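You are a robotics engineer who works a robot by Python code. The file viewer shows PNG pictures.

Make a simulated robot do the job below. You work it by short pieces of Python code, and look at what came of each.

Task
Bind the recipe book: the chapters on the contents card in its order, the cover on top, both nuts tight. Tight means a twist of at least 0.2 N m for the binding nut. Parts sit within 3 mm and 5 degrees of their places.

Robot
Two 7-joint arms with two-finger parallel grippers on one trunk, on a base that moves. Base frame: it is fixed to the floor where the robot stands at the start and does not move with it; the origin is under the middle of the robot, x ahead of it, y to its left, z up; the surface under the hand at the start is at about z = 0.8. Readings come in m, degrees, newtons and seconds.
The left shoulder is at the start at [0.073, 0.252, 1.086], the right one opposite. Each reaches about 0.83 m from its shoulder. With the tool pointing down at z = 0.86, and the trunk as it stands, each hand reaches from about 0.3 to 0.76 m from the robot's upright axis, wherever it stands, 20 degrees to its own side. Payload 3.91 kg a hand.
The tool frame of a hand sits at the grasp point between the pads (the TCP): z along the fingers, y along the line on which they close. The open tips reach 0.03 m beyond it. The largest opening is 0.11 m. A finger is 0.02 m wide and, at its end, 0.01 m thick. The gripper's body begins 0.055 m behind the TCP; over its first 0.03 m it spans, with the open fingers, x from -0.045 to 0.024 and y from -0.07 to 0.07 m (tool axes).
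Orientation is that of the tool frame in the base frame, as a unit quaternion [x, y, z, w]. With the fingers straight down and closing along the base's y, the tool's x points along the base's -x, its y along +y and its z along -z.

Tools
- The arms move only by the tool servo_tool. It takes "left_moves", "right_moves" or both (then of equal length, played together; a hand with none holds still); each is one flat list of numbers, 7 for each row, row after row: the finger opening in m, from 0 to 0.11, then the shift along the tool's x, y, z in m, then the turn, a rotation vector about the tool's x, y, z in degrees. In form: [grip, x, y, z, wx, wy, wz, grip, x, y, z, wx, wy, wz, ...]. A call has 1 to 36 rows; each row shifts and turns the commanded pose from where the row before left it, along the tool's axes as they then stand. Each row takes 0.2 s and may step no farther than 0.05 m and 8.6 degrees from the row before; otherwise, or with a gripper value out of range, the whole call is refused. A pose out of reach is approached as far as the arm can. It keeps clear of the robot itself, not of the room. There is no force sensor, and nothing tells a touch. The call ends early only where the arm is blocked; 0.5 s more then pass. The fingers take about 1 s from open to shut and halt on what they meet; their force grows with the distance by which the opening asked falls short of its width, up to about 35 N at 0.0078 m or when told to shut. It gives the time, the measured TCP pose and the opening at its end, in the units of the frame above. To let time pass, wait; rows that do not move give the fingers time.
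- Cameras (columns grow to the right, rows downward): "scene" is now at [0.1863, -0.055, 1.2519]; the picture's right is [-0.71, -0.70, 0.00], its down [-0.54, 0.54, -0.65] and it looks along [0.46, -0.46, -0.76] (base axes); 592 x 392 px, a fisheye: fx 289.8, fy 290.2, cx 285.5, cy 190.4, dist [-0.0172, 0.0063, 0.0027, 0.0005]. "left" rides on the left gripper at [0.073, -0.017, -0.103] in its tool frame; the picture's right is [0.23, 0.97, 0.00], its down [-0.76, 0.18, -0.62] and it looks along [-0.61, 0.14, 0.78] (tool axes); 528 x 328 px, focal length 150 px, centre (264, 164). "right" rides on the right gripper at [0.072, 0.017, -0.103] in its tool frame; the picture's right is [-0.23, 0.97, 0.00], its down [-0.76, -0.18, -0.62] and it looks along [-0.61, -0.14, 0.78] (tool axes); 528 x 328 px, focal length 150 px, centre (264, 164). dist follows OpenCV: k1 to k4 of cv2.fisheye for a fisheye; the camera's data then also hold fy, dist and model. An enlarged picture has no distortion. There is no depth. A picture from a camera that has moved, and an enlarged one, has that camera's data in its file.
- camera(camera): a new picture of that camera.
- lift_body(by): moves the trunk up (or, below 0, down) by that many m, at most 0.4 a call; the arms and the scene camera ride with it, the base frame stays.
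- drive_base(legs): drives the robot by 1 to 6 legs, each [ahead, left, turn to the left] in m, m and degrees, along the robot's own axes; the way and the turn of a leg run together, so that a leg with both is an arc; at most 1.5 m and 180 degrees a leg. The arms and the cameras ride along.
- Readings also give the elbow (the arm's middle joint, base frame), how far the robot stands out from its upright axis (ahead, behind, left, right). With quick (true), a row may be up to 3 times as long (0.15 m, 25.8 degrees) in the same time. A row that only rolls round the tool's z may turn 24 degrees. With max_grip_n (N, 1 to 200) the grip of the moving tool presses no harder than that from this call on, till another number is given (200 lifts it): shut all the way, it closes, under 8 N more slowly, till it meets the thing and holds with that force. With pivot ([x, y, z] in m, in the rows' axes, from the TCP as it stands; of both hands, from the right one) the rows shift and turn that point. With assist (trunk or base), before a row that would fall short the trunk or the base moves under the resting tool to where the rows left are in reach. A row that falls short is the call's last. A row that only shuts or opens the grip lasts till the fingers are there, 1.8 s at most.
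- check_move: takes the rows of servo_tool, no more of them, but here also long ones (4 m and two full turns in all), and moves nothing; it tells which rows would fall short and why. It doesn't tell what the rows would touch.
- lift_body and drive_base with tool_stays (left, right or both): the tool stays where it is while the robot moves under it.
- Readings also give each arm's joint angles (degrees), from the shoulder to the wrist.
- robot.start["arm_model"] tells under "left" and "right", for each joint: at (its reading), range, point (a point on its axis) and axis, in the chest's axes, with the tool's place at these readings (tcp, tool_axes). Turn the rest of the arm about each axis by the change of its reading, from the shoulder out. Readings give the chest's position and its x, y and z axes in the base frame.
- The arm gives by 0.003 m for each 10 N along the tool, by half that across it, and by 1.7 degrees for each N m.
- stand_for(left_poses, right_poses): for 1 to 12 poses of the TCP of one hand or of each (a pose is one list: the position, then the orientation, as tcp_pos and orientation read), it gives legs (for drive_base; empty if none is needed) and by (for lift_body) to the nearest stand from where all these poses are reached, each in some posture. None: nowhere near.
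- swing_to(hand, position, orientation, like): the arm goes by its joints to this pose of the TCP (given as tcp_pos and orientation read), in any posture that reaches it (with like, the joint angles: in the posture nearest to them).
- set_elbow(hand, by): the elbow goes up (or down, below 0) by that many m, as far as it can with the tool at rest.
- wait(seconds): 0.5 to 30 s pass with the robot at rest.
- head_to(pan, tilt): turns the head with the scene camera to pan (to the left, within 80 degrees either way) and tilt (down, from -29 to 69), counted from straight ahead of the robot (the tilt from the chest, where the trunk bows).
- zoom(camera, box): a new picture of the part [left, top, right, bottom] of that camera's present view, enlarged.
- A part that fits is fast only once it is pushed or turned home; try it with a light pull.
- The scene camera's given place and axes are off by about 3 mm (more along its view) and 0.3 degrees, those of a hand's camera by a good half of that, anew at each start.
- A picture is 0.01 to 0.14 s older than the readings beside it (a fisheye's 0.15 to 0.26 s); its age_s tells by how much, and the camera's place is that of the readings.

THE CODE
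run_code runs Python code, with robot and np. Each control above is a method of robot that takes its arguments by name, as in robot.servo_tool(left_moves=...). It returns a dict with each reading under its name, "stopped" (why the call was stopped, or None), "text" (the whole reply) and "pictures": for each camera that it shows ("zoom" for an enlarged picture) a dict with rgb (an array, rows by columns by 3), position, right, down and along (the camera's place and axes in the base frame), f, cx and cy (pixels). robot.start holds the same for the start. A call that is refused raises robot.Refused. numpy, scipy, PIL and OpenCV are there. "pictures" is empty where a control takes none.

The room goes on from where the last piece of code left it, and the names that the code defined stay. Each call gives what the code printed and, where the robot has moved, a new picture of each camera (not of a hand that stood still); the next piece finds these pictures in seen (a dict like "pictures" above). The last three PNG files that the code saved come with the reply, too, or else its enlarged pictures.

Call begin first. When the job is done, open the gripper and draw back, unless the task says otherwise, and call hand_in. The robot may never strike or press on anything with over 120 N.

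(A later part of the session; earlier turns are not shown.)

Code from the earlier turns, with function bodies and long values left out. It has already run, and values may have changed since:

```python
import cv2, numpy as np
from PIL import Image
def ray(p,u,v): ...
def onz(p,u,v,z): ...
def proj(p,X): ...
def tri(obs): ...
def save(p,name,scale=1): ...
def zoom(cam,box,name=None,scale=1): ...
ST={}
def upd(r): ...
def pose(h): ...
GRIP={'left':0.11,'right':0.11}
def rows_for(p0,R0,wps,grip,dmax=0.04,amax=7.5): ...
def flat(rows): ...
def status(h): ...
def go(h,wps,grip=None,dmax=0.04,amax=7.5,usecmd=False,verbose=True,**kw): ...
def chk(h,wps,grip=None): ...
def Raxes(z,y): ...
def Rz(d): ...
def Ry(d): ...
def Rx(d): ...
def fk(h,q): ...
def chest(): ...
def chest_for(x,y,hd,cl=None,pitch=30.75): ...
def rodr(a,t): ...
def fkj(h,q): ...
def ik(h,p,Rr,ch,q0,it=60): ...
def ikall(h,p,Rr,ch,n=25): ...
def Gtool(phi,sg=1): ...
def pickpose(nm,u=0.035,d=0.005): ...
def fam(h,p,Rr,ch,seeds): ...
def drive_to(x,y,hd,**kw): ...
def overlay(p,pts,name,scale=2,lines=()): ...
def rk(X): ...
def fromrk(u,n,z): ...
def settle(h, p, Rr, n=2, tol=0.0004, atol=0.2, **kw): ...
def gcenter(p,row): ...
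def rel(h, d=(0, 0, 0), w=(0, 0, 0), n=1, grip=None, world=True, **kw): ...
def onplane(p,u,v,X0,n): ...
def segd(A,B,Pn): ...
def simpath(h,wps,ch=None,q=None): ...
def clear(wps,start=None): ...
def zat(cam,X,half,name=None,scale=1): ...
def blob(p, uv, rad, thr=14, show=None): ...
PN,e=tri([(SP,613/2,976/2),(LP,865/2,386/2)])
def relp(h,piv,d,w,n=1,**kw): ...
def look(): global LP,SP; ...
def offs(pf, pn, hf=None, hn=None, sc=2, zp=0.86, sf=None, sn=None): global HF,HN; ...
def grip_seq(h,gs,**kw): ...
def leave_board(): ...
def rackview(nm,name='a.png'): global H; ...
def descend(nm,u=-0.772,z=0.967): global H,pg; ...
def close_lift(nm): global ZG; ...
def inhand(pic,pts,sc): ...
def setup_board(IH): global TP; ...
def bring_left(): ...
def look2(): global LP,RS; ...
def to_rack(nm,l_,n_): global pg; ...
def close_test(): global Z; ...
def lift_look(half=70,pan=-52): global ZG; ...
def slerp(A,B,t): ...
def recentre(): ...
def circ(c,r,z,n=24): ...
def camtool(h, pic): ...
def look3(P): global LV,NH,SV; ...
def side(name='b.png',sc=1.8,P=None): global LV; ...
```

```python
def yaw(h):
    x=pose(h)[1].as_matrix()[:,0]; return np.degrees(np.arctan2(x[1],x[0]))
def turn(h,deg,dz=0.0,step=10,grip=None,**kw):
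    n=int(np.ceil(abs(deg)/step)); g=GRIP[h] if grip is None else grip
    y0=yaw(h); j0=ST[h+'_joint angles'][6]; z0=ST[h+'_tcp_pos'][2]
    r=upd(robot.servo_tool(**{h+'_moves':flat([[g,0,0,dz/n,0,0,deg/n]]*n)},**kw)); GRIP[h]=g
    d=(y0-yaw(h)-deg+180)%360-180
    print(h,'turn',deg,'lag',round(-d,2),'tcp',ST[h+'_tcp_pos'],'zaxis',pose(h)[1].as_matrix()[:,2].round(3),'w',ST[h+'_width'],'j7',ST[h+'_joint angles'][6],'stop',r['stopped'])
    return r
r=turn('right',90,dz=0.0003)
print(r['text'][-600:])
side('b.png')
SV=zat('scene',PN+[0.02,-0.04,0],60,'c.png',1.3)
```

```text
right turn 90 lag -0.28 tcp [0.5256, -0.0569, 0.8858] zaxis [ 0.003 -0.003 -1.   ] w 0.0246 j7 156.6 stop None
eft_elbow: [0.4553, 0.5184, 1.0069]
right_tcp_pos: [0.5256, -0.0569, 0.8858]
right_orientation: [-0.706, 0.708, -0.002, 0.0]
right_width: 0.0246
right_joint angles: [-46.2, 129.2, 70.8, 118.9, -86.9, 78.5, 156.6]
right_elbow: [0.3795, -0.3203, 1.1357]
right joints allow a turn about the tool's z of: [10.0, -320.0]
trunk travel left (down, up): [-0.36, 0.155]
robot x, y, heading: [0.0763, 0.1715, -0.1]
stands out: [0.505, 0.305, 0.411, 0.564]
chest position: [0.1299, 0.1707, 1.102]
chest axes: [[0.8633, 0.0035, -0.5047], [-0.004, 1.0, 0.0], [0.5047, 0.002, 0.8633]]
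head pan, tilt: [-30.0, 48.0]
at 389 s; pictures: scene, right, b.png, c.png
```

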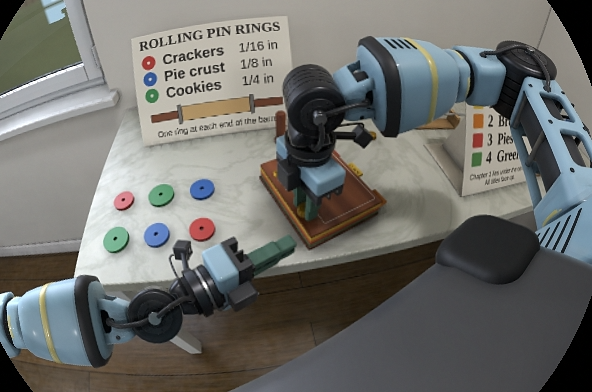

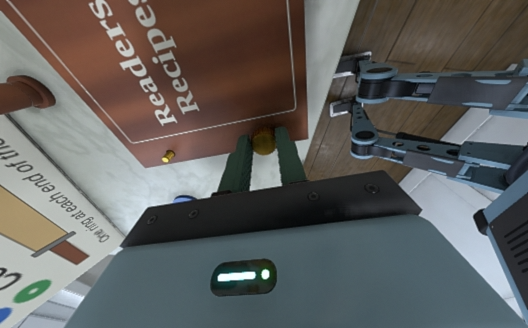

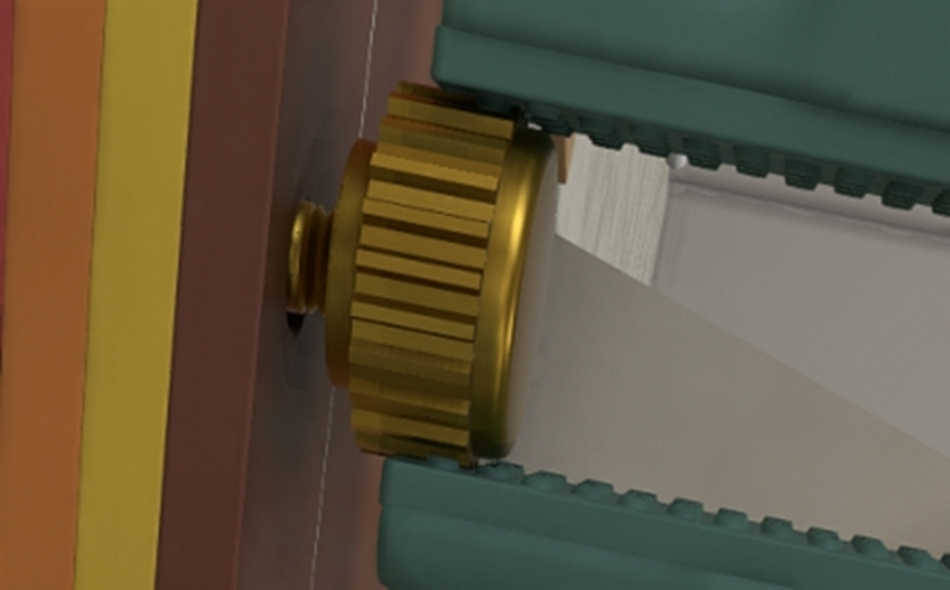

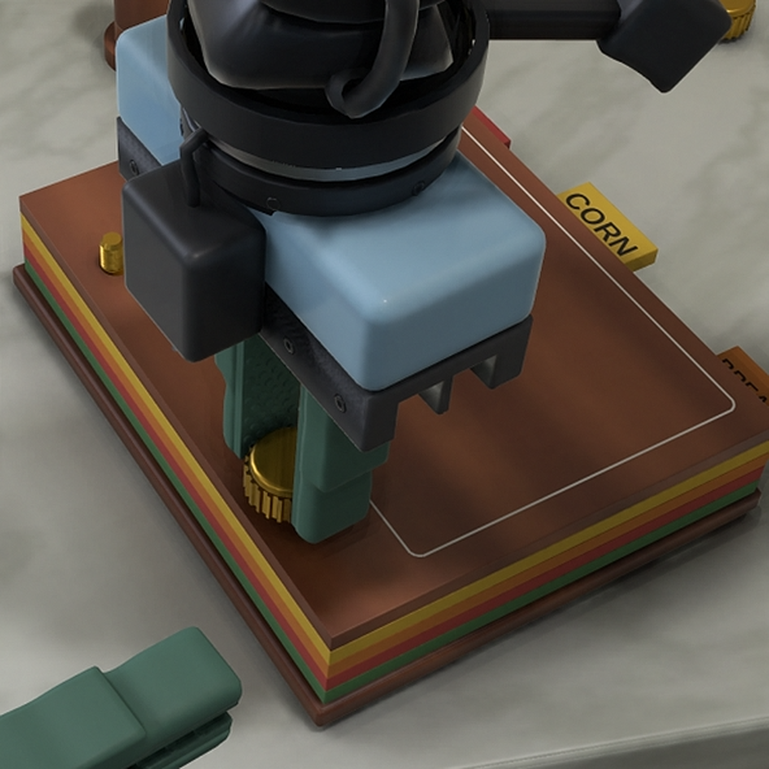

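```python
grip_seq('right',[0.032,0.040])
side('a.png')
turn('right',-270,step=18)
side('b.png')
NH=zoom('right',[215,105,315,175],'c.png',1.5)
status('right')
```

```text
right w 0.0402 at [0.5243, -0.0558, 0.8829] None
right turn -270 lag 0.28 tcp [0.525, -0.0559, 0.8852] zaxis [ 0.    -0.002 -1.   ] w 0.0402 j7 -113.5 stop None
right tcp [ 0.525  -0.0559  0.8852] z [ 0.    -0.002 -1.   ] y [-0.002  1.    -0.002] w 0.0402 j [-47.0, 129.5, 69.7, 118.7, -87.5, 77.3, -113.5] elb [0.3757, -0.3193, 1.1372]
at 393 s; pictures: scene, right, a.png, b.png, c.png
```

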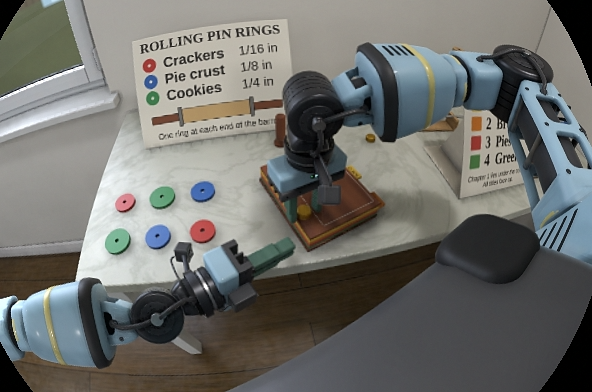

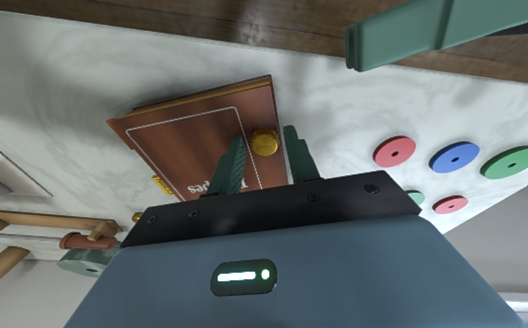

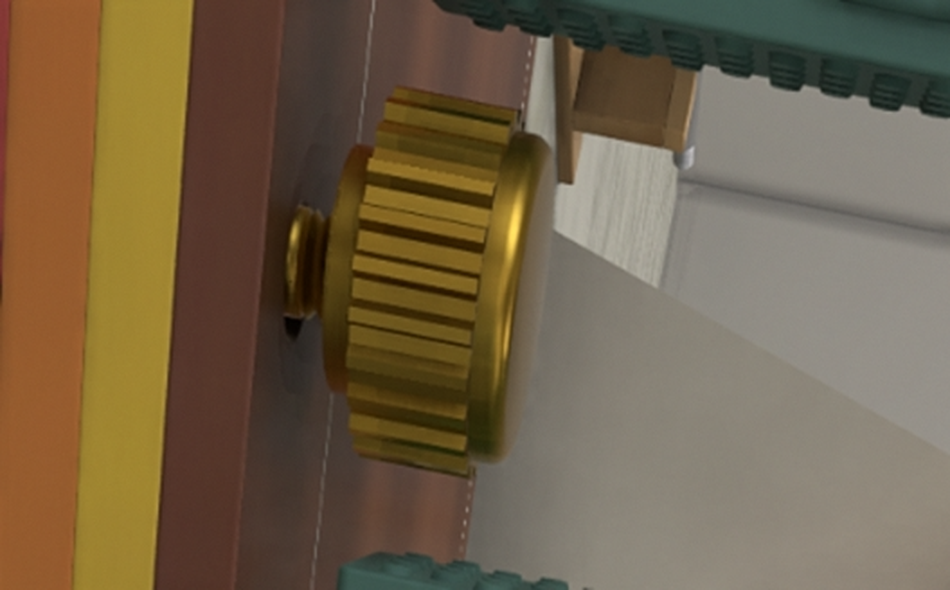

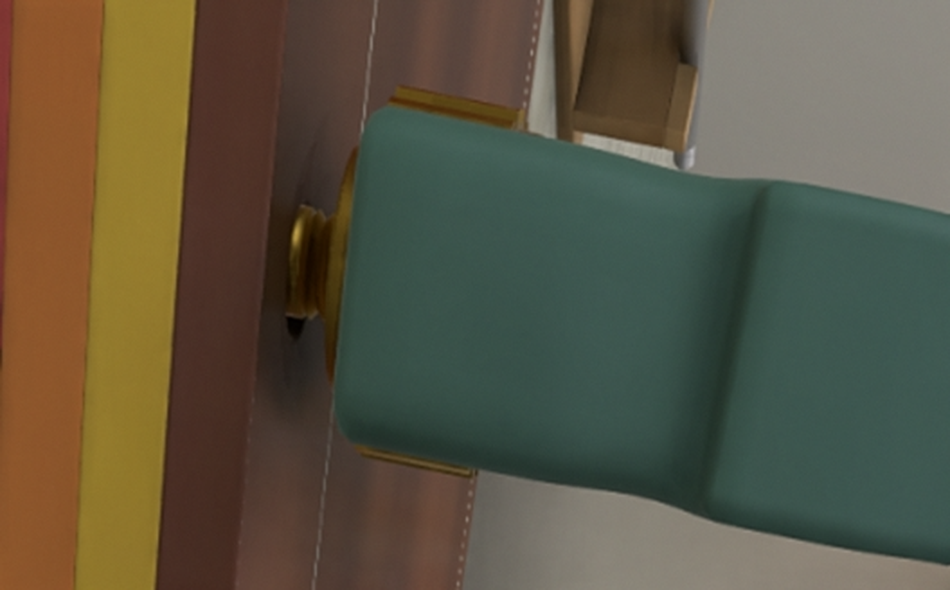

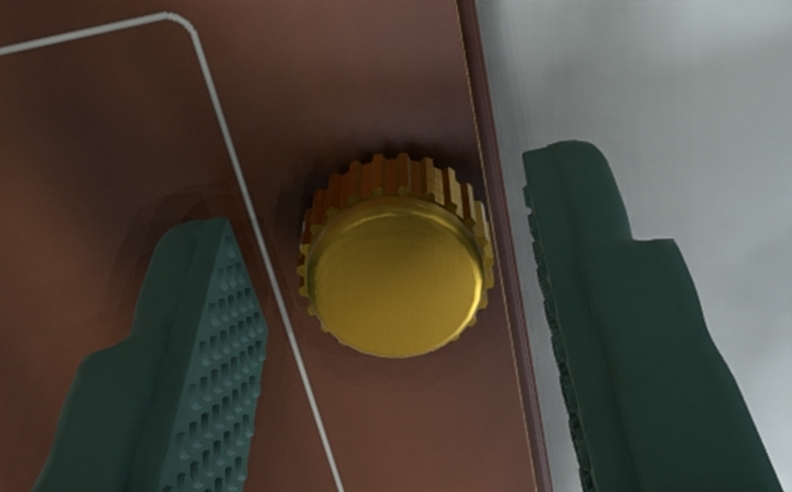

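```python
rel('right',[-0.0003,0.0009,0.0],n=1)
grip_seq('right',[0.030]); grip_seq('right',[0.0,0.0]); 
turn('right',270,dz=0.001,step=12)
side('b.png')
SV=zat('scene',PN+[0.02,-0.04,0],60,'c.png',1.3)
```

```text
right moved mm [-1.   0.  -0.8] deg [ 0.   -0.   -0.23] at [ 0.524  -0.0559  0.8844] w 0.0402 stop None
right w 0.0297 at [0.524, -0.0559, 0.8845] None
right w 0.0247 at [0.524, -0.0559, 0.8844] None
right turn 270 lag -0.05 tcp [0.5252, -0.0552, 0.8828] zaxis [ 0.001 -0.004 -1.   ] w 0.0246 j7 156.9 stop None
at 400 s; pictures: scene, right, b.png, c.png
```

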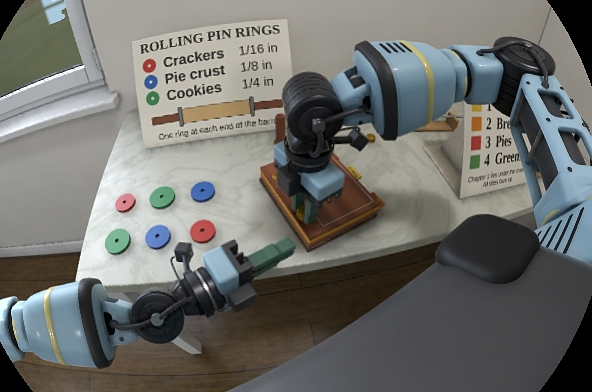

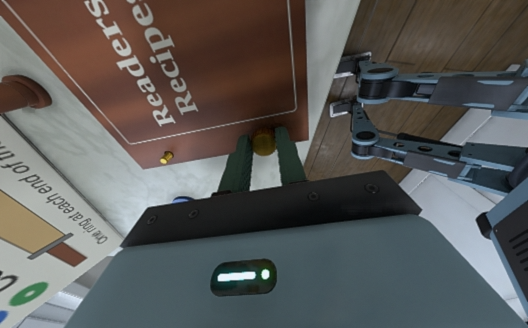

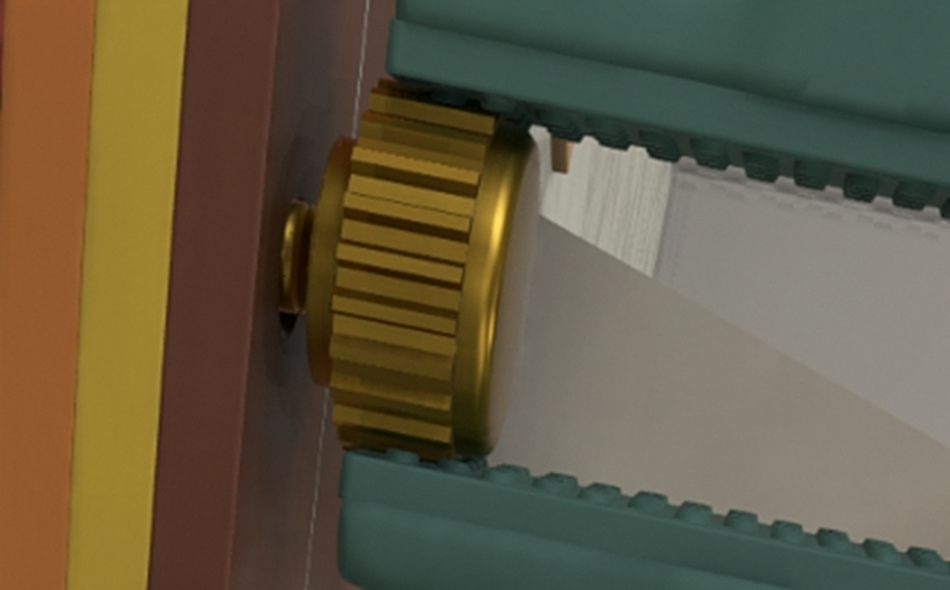

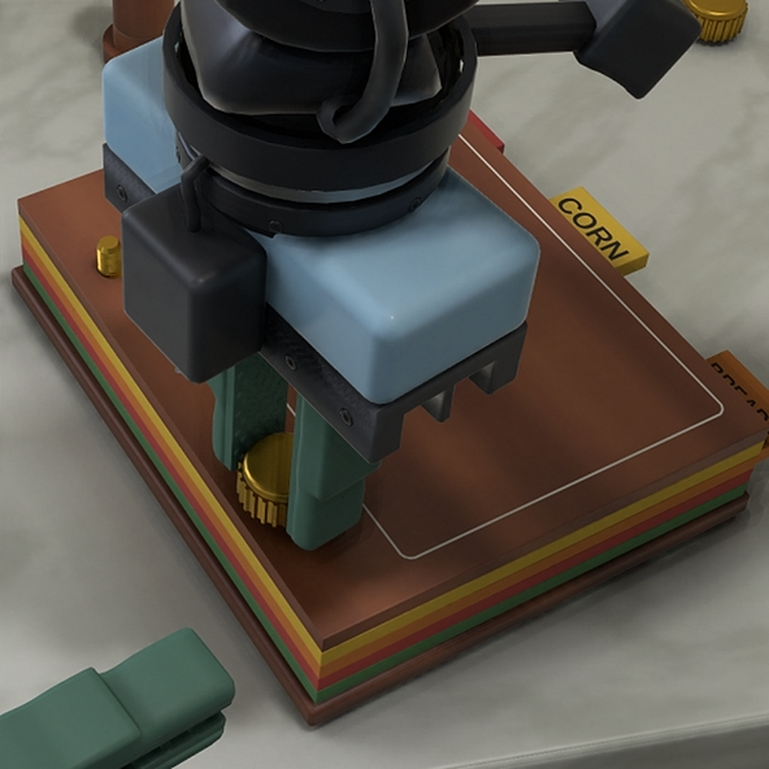

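```python
def rewind(h,deg=270):
    grip_seq(h,[0.032,0.040]); turn(h,-deg,step=18)
    grip_seq(h,[0.030]); grip_seq(h,[0.0,0.0])
def stroke(h,parts=(90,90,90),step=10):
    y0=yaw(h); tot=0
    for d in parts:
        r=turn(h,d,dz=0.00125*d/360,step=step); tot+=d
        lag=-((y0-yaw(h)-tot+180)%360-180); print('   total lag',round(lag,2))
        if r['stopped'] or lag>0.7: return True
    return False
rewind('right'); stroke('right')
side('b.png')
SV=zat('scene',PN+[0.02,-0.04,0],60,'c.png',1.3)
```

```text
right w 0.0402 at [0.5243, -0.0555, 0.8844] None
right turn -270 lag 0.32 tcp [0.5247, -0.0556, 0.8841] zaxis [ 0.002  0.    -1.   ] w 0.0402 j7 -113.5 stop None
right w 0.0303 at [0.5258, -0.0551, 0.8829] None
right w 0.0243 at [0.5258, -0.0548, 0.8831] None
right turn 90 lag -0.28 tcp [0.5258, -0.055, 0.8827] zaxis [ 0.  0. -1.] w 0.0245 j7 -23.2 stop None
   total lag -0.28
right turn 90 lag 0.05 tcp [0.5255, -0.0546, 0.8825] zaxis [-0.002 -0.002 -1.   ] w 0.0245 j7 66.5 stop None
   total lag -0.23
right turn 90 lag -0.21 tcp [0.5256, -0.0552, 0.8825] zaxis [-0.003  0.    -1.   ] w 0.0245 j7 156.2 stop None
   total lag -0.44
at 413 s; pictures: scene, b.png, c.png
```

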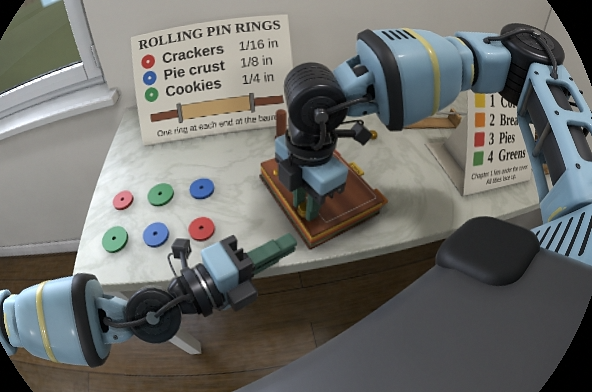

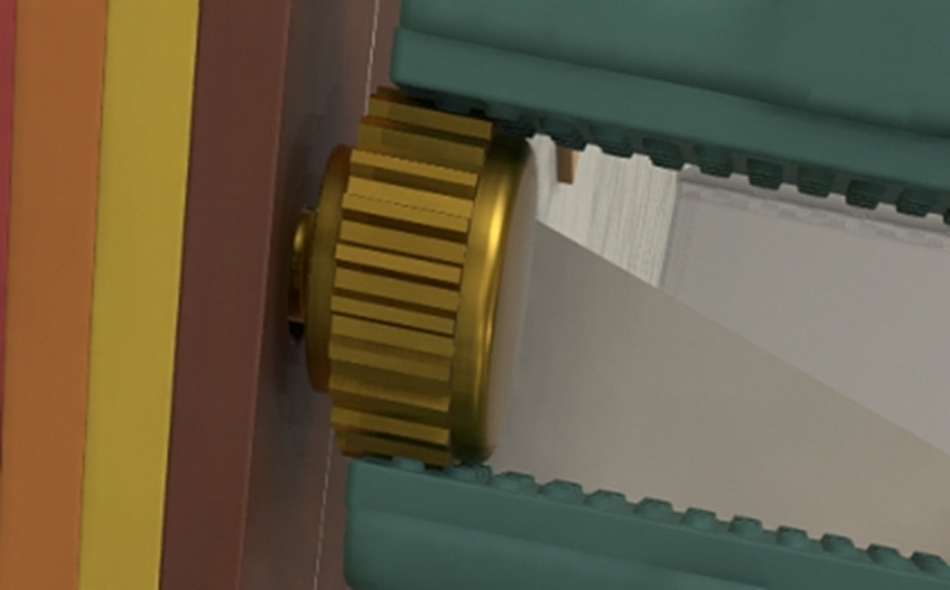

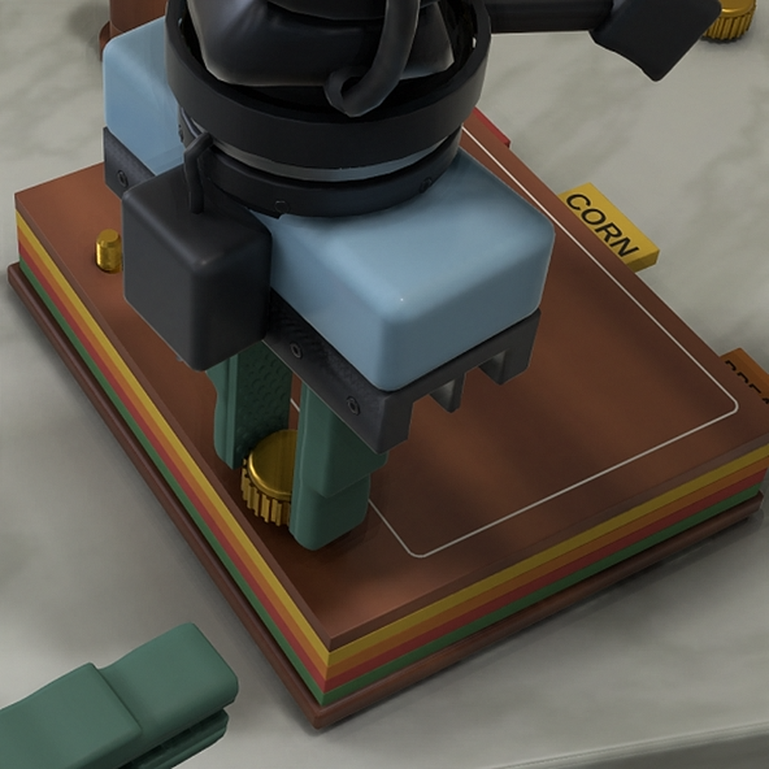

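```python
rewind('right'); stroke('right')
side('b.png'); status('right')
```

```text
right w 0.0406 at [0.525, -0.0554, 0.8856] None
right turn -270 lag -0.16 tcp [0.5252, -0.0557, 0.884] zaxis [ 0.004 -0.002 -1.   ] w 0.0406 j7 -113.4 stop None
right w 0.0303 at [0.5252, -0.0555, 0.884] None
right w 0.0243 at [0.5252, -0.0554, 0.884] None
right turn 90 lag -0.0 tcp [0.5262, -0.0552, 0.8843] zaxis [ 0.003  0.    -1.   ] w 0.0243 j7 -23.5 stop None
   total lag -0.0
right turn 90 lag -0.11 tcp [0.5258, -0.0557, 0.8842] zaxis [ 0.     0.002 -1.   ] w 0.0243 j7 66.2 stop None
   total lag -0.11
right turn 90 lag -0.13 tcp [0.5264, -0.0552, 0.8842] zaxis [-0.001  0.001 -1.   ] w 0.0243 j7 155.9 stop None
   total lag -0.24
right tcp [ 0.5264 -0.0552  0.8842] z [-0.001  0.001 -1.   ] y [-1.     0.004  0.001] w 0.0243 j [-33.5, 132.6, 57.5, 119.2, -80.9, 70.5, 155.9] elb [0.3756, -0.309, 1.1698]
at 426 s; pictures: scene, b.png
```

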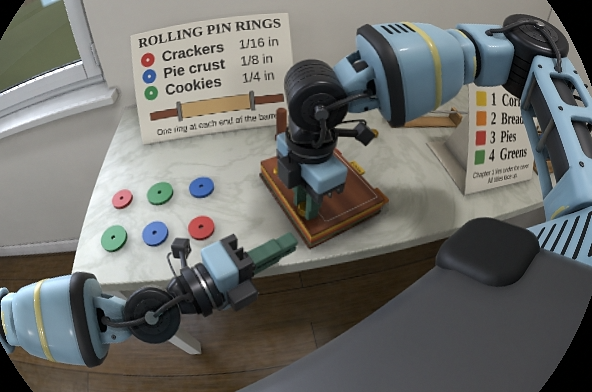

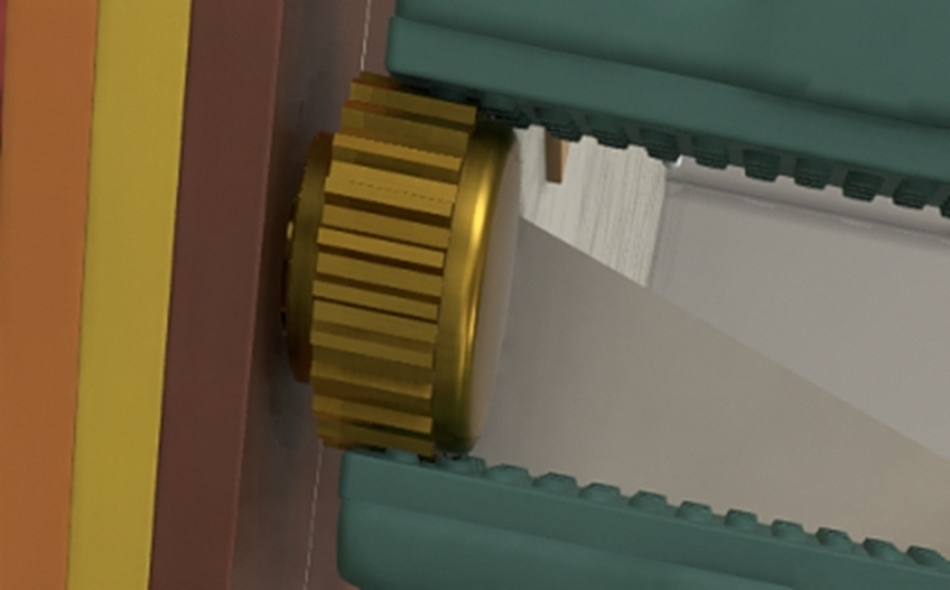

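```python
def tabpos():
    z=zat('scene',[0.502,-0.214,0.835],16)
    im=z['rgb'].astype(float); hsv=cv2.cvtColor(z['rgb'].astype(np.uint8),cv2.COLOR_RGB2HSV)
    m=(hsv[...,0]>10)&(hsv[...,0]<19)&(hsv[...,1]>170)&(hsv[...,2]>110)
    m=cv2.morphologyEx(m.astype(np.uint8),cv2.MORPH_OPEN,np.ones((5,5),np.uint8))
    ys,xs=np.nonzero(m)
    if len(xs)<200: return None
    i=np.argmax(xs); return onz(z,xs[i],ys[i],0.835)
def fine(h,parts,lim=0.9,step=5):
    y0=yaw(h); j0=ST[h+'_joint angles'][6]; tot=0; t0=tabpos()
    for d in parts:
        n=int(np.ceil(d/step))
        r=upd(robot.servo_tool(**{h+'_moves':flat([[GRIP[h],0,0,0.00125*d/360/n,0,0,d/n]]*n)})); tot+=d
        lag=-((y0-yaw(h)-tot+180)%360-180); t=tabpos()
        sh=None if t is None or t0 is None else ((t-t0)*1000).round(1)
        print(tot,'lag',round(lag,2),'j7',ST[h+'_joint angles'][6],'w',ST[h+'_width'],'tab',sh,r['stopped'])
        if r['stopped'] or lag>lim or (sh is not None and np.linalg.norm(sh)>5): return True
    return False
grip_seq('right',[0.032,0.040]); turn('right',-270,step=18)
rel('right',[0,0,-0.002],n=1)
NH=zoom('right',[215,105,315,175],'c.png',1.5)
grip_seq('right',[0.030]); grip_seq('right',[0.0,0.0])
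print(tabpos())
fine('right',[60,45,30,15,15,15])
side('b.png')
```

```text
right w 0.0404 at [0.5255, -0.0558, 0.8848] None
right turn -270 lag 0.03 tcp [0.525, -0.0556, 0.8847] zaxis [ 0.002 -0.008 -1.   ] w 0.0404 j7 -113.4 stop None
right moved mm [ 0.5  2.3 -3.2] deg [ 0.11  0.11 -0.11] at [ 0.5255 -0.0533  0.8815] w 0.0404 stop None
right w 0.0301 at [0.5257, -0.0534, 0.8813] None
right w 0.0243 at [0.5256, -0.0531, 0.8813] None
None
60 lag -0.16 j7 -53.7 w 0.0243 tab None None
105 lag -0.11 j7 -9.0 w 0.0243 tab None None
135 lag 0.03 j7 20.6 w 0.0242 tab None None
150 lag -0.09 j7 35.7 w 0.0242 tab None None
165 lag -0.05 j7 50.4 w 0.0242 tab None None
180 lag -0.23 j7 65.4 w 0.0242 tab None None
at 443 s; pictures: scene, right, c.png, b.png
```

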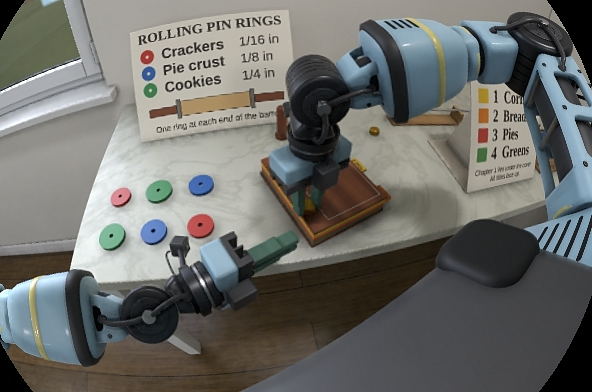

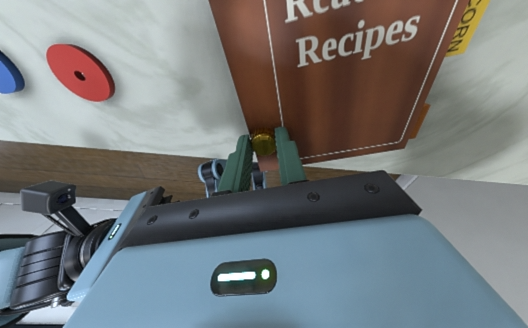

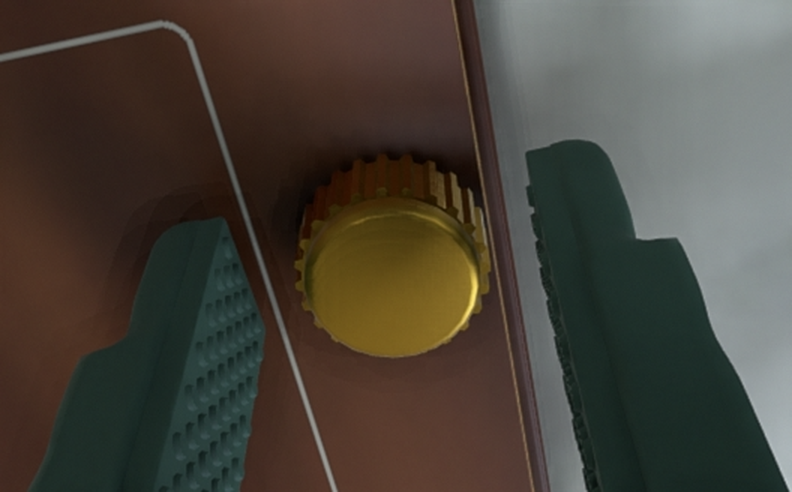

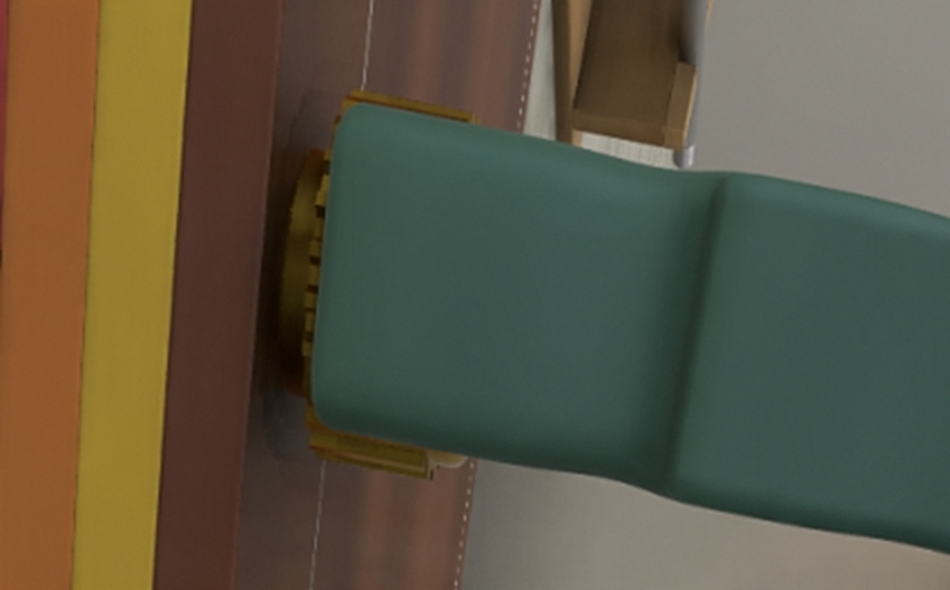

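```python
def ortho(z,c,half,res=0.00025):
    n=int(2*half/res); g=(np.arange(n)-n/2+.5)*res
    Xs=np.stack([c[0]-g[:,None]+0*g[None,:],c[1]-g[None,:]+0*g[:,None],np.full((n,n),c[2])],-1)-z['position']
    u=z['cx']+z['f']*(Xs@z['right'])/(Xs@z['along'])-.5; v=z['cy']+z['f']*(Xs@z['down'])/(Xs@z['along'])-.5
    return cv2.remap(z['rgb'].astype(np.uint8),u.astype(np.float32),v.astype(np.float32),cv2.INTER_LINEAR)
CC=np.array([0.495,-0.190,0.8485])
def edgeim(o):
    g=cv2.GaussianBlur(o[...,2].astype(np.float32),(0,0),1.2); return g-cv2.GaussianBlur(g,(0,0),8)
O0=ortho(zat('scene',CC,26),CC,0.03); Image.fromarray(O0).resize((480,480)).save('c.png')
def tabpos():
    o=ortho(zat('scene',CC,26),CC,0.03)
    m=cv2.matchTemplate(edgeim(o),edgeim(O0)[60:180,60:180],cv2.TM_CCOEFF_NORMED); _,mx,_,loc=cv2.minMaxLoc(m)
    return None if mx<0.5 else np.array([-(loc[1]-60),-(loc[0]-60)])*0.00025
fine('right',[15]*6)
side('b.png')
```

```text
15 lag 0.3 j7 80.0 w 0.0242 tab [-0.2  0.2] None
30 lag 0.21 j7 94.9 w 0.0242 tab [0.  0.8] None
45 lag 0.46 j7 110.0 w 0.0242 tab [-0.2  0.5] None
60 lag -0.03 j7 125.3 w 0.0242 tab [0.  0.8] None
75 lag 0.34 j7 139.7 w 0.0242 tab [-0.2  0.8] None
90 lag 0.23 j7 154.5 w 0.0242 tab [0. 2.] None
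at 449 s; pictures: scene, right, c.png, b.png
```

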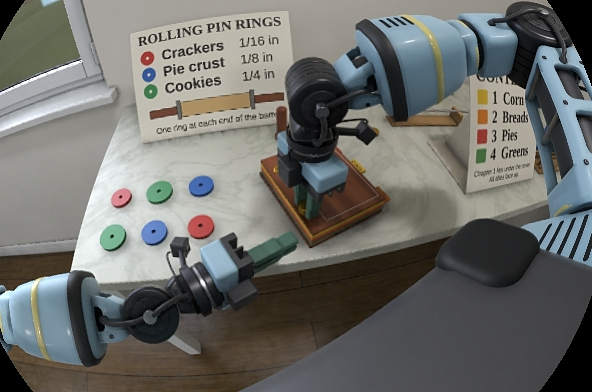

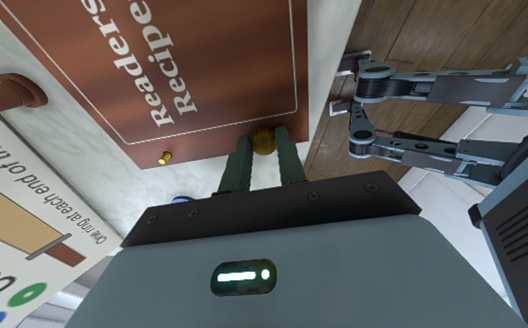

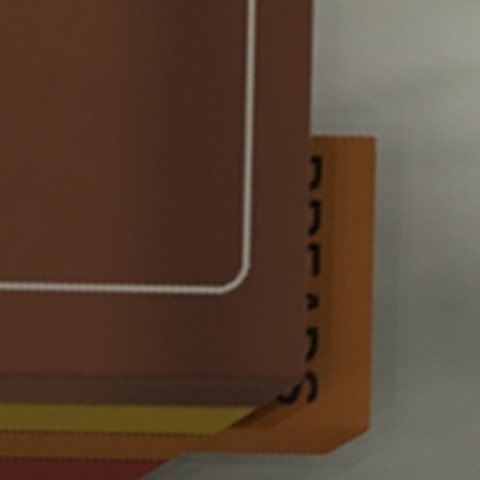

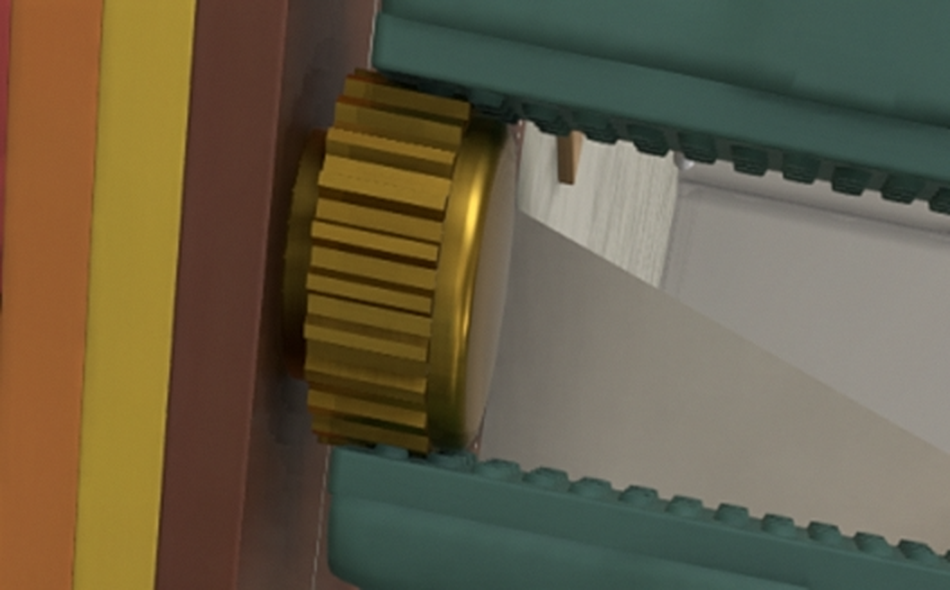

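```python
grip_seq('right',[0.032,0.040]); turn('right',-180,step=18)
grip_seq('right',[0.030]); grip_seq('right',[0.0,0.0])
side('a.png')
fine('right',[10]*6)
side('b.png')
```

```text
right w 0.0406 at [0.5257, -0.0559, 0.8832] None
right turn -180 lag 0.32 tcp [0.5254, -0.0545, 0.8822] zaxis [ 0.003  0.    -1.   ] w 0.0406 j7 -24.0 stop None
right w 0.0302 at [0.5254, -0.0544, 0.882] None
right w 0.024 at [0.5256, -0.0545, 0.8822] None
10 lag 0.18 j7 -13.7 w 0.024 tab [ 0.  -0.2] None
20 lag 0.12 j7 -3.6 w 0.024 tab [0.2 0. ] None
30 lag 0.01 j7 6.3 w 0.024 tab [ 0.  -0.2] None
40 lag 0.22 j7 15.9 w 0.024 tab [ 0.  -0.2] None
50 lag 0.15 j7 25.8 w 0.024 tab [ 0.  -0.2] None
60 lag 0.07 j7 36.1 w 0.024 tab [0. 0.] None
at 460 s; pictures: scene, right, a.png, b.png
```

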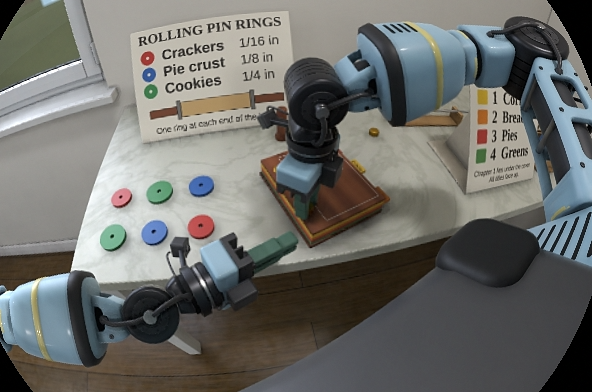

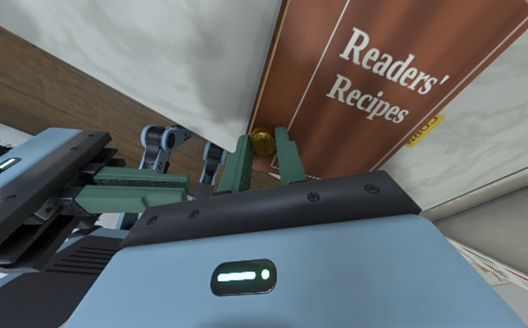

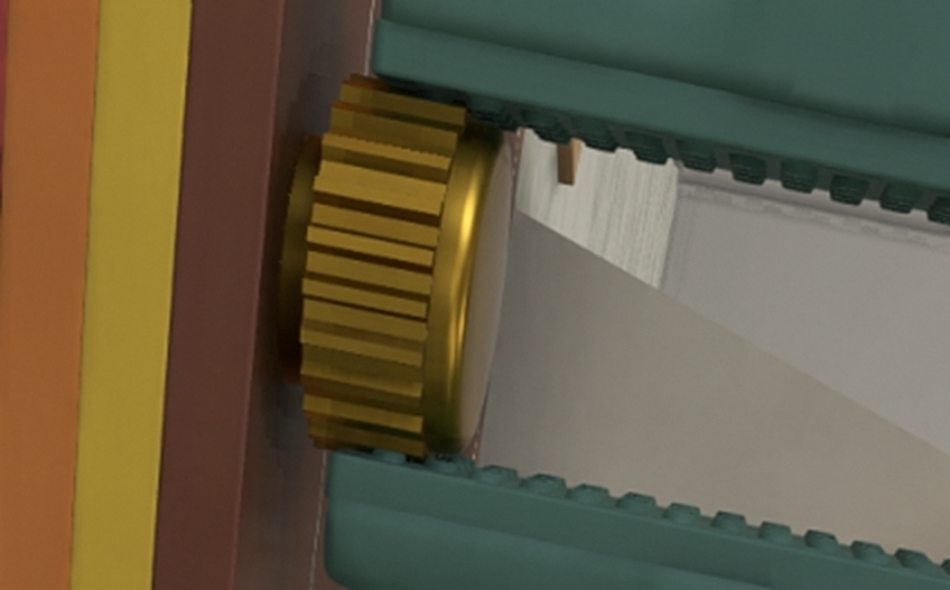

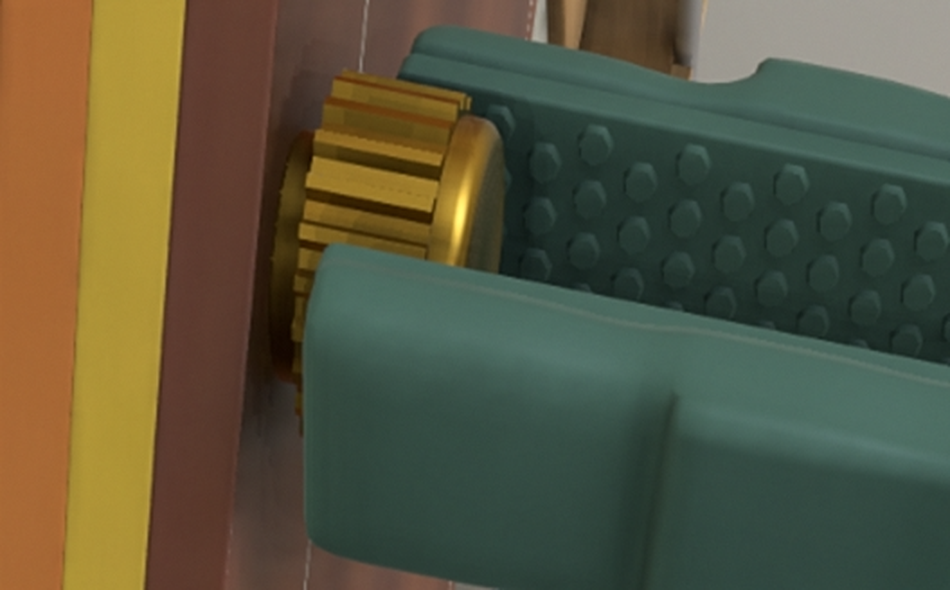

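```python
NH=zoom('right',[225,112,305,168],'a.png',1.5)
fine('right',[10]*11,lim=0.7)
side('b.png')
NH=zoom('right',[225,112,305,168],'c.png',1.5)
```

```text
10 lag 0.13 j7 45.9 w 0.024 tab [ 0.2 -0.2] None
20 lag 0.31 j7 55.3 w 0.024 tab [ 0.  -0.2] None
30 lag -0.02 j7 65.8 w 0.024 tab [ 0.2 -0.5] None
40 lag 0.11 j7 75.2 w 0.024 tab [0.2 0. ] None
50 lag -0.19 j7 85.6 w 0.024 tab [ 0.2 -1.5] None
60 lag -0.04 j7 95.4 w 0.024 tab [0.  0.3] None
70 lag 0.47 j7 104.6 w 0.024 tab [ 0.5 -1.2] None
80 lag 0.04 j7 115.1 w 0.024 tab [ 0.5 -1.5] None
90 lag 0.09 j7 125.3 w 0.024 tab [ 0.5 -1.5] None
100 lag 0.04 j7 135.3 w 0.024 tab [ 0.5 -1.8] None
110 lag 0.39 j7 144.8 w 0.024 tab [ 0.2 -1.8] None
at 469 s; pictures: scene, right, a.png, b.png, c.png
```

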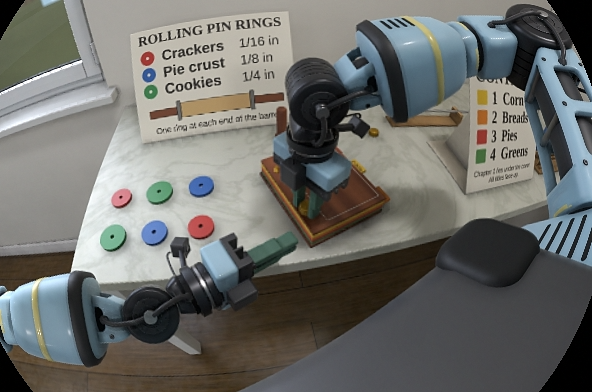

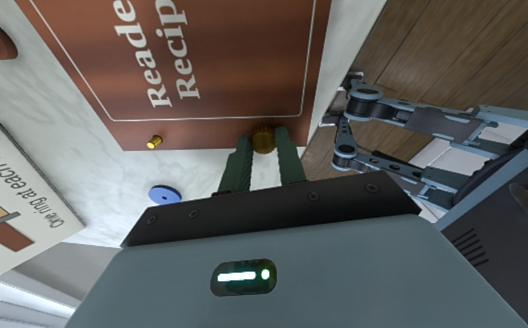

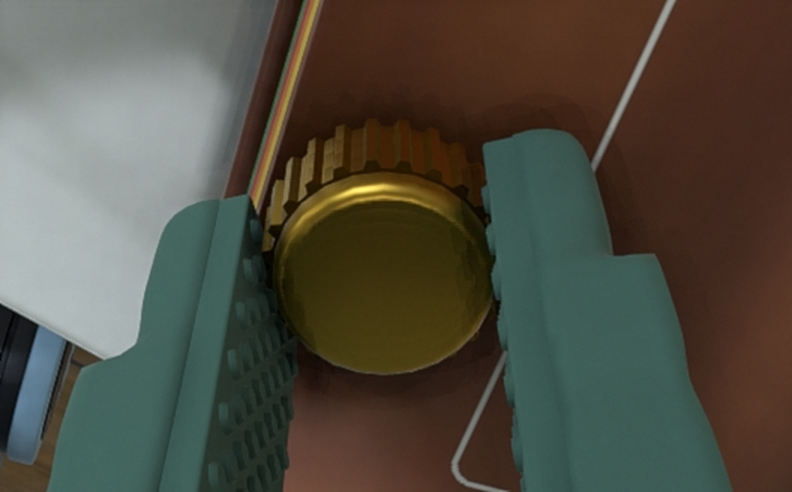

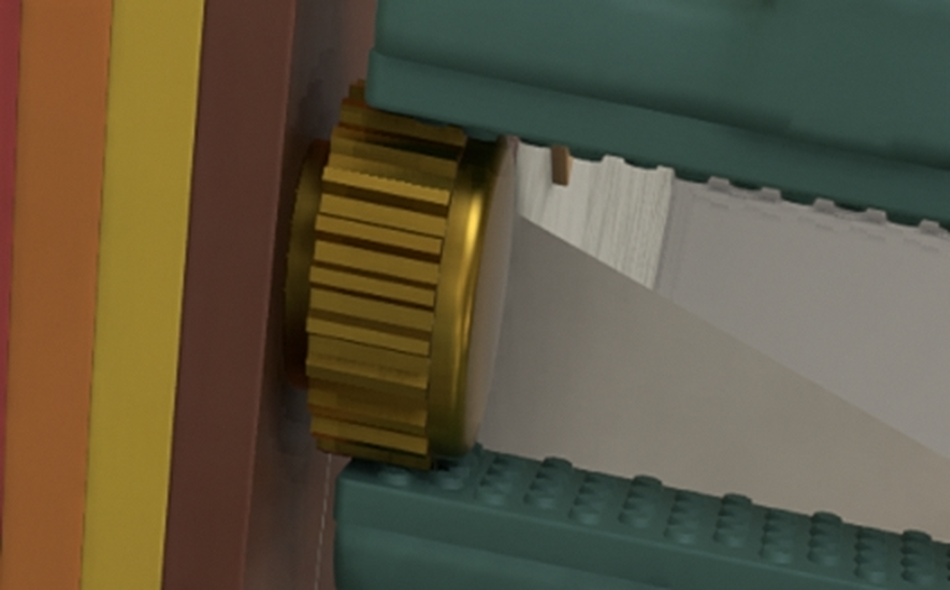

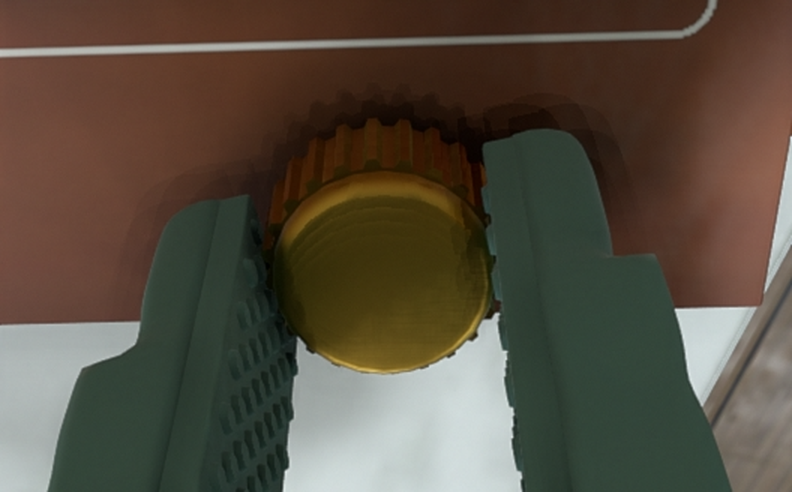

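```python
grip_seq('right',[0.032,0.040]); turn('right',-200,step=18)
grip_seq('right',[0.030]); grip_seq('right',[0.0,0.0])
NH=zoom('right',[225,112,305,168],'a.png',1.5)
fine('right',[10]*12,lim=0.7)
side('b.png')
NH=zoom('right',[225,112,305,168],'c.png',1.5)
```

```text
right w 0.0404 at [0.5249, -0.0561, 0.8818] None
right turn -200 lag -0.14 tcp [0.5237, -0.0565, 0.8816] zaxis [-0.005 -0.004 -1.   ] w 0.0404 j7 -54.2 stop None
right w 0.0303 at [0.5239, -0.0563, 0.8819] None
right w 0.0247 at [0.524, -0.0562, 0.8819] None
10 lag 0.05 j7 -44.1 w 0.0247 tab [ 0.2 -0.8] None
20 lag -0.02 j7 -34.0 w 0.0247 tab [0. 0.] None
30 lag 0.08 j7 -24.2 w 0.0247 tab [-0.2  1. ] None
40 lag 0.18 j7 -14.4 w 0.0247 tab [0. 0.] None
50 lag 0.21 j7 -4.5 w 0.0247 tab [0. 0.] None
60 lag 0.26 j7 5.5 w 0.0247 tab [0. 0.] None
70 lag 0.31 j7 15.3 w 0.0247 tab [0. 0.] None
80 lag 0.13 j7 25.8 w 0.0247 tab [ 1.  -3.2] None
90 lag 0.38 j7 35.5 w 0.0247 tab [0.2 0. ] None
100 lag 0.28 j7 45.6 w 0.0247 tab [0. 0.] None
110 lag 0.1 j7 55.6 w 0.0248 tab [ 0.  -0.2] None
120 lag 0.12 j7 65.4 w 0.0248 tab [0. 0.] None
at 484 s; pictures: scene, right, a.png, b.png, c.png
```

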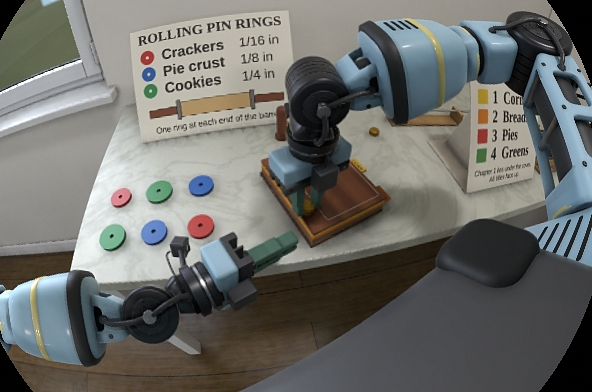

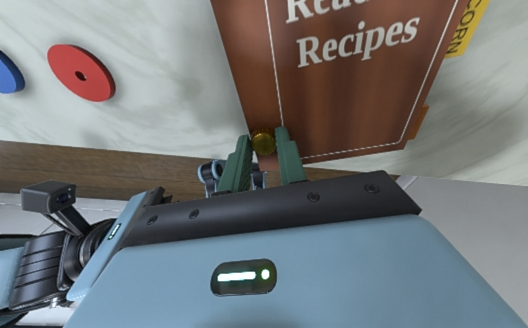

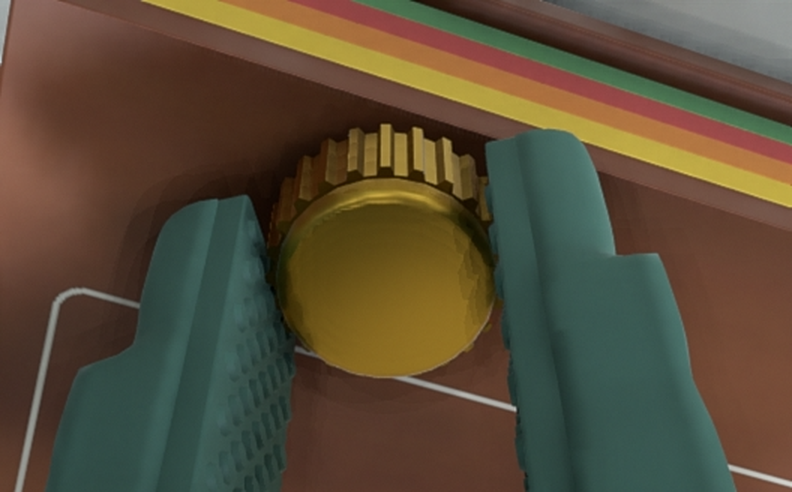

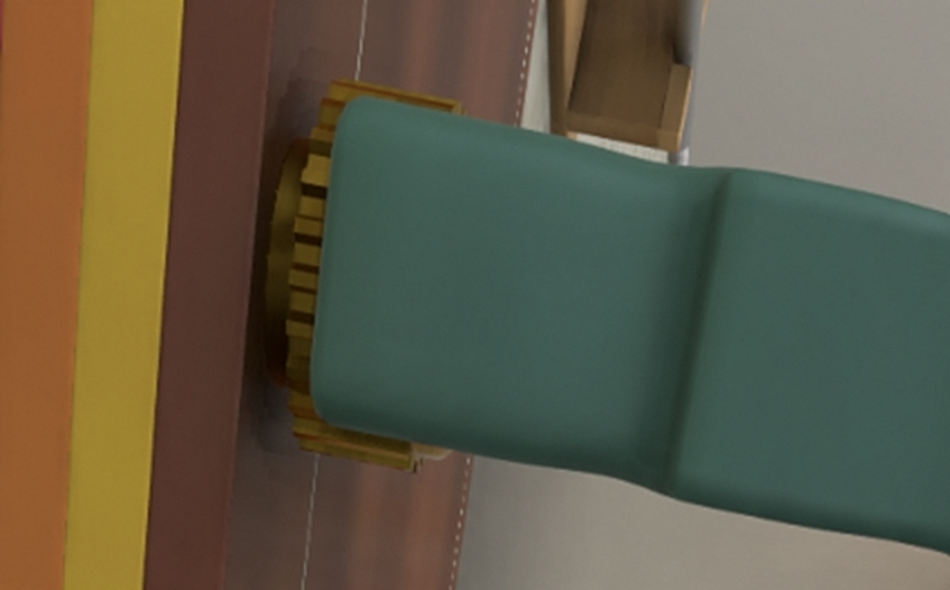

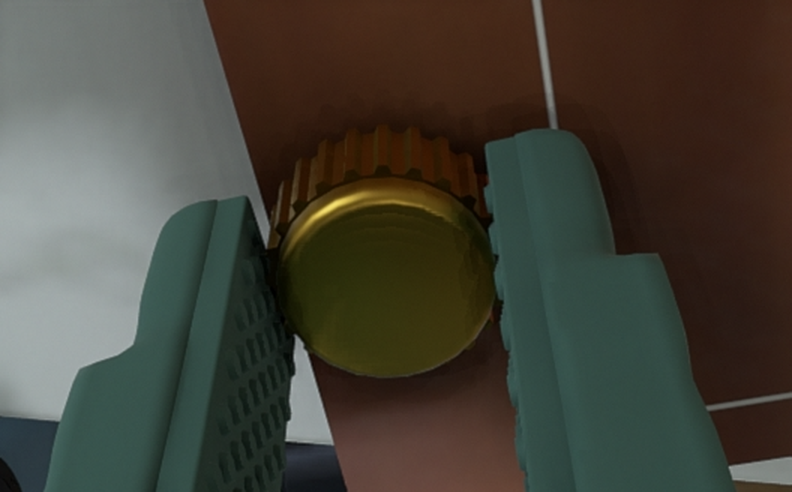

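```python
def ribstrip(h,steps,name='a.png'):
    ims=[]; box=[245,120,285,145] if h=='right' else [245,120,285,145]
    z=zoom(h,box); ims.append(z['rgb'][:240])
    for d in steps:
        turn(h,d,step=5); z=zoom(h,box); ims.append(z['rgb'][:240])
    im=np.vstack(ims).astype(float); im=np.clip(255*(im/255)**0.6,0,255).astype(np.uint8)
    Image.fromarray(im).save(name)
ribstrip('right',[5,5,5])
side('b.png')
```

```text
right turn 5 lag 0.3 tcp [0.5263, -0.0557, 0.8828] zaxis [ 0.004 -0.002 -1.   ] w 0.0248 j7 70.2 stop None
right turn 5 lag -0.4 tcp [0.5261, -0.0557, 0.8828] zaxis [ 0.008 -0.003 -1.   ] w 0.0248 j7 75.8 stop None
right turn 5 lag 0.39 tcp [0.5259, -0.0563, 0.8811] zaxis [ 0.002 -0.002 -1.   ] w 0.0248 j7 80.3 stop None
at 486 s; pictures: scene, right, a.png, b.png
```

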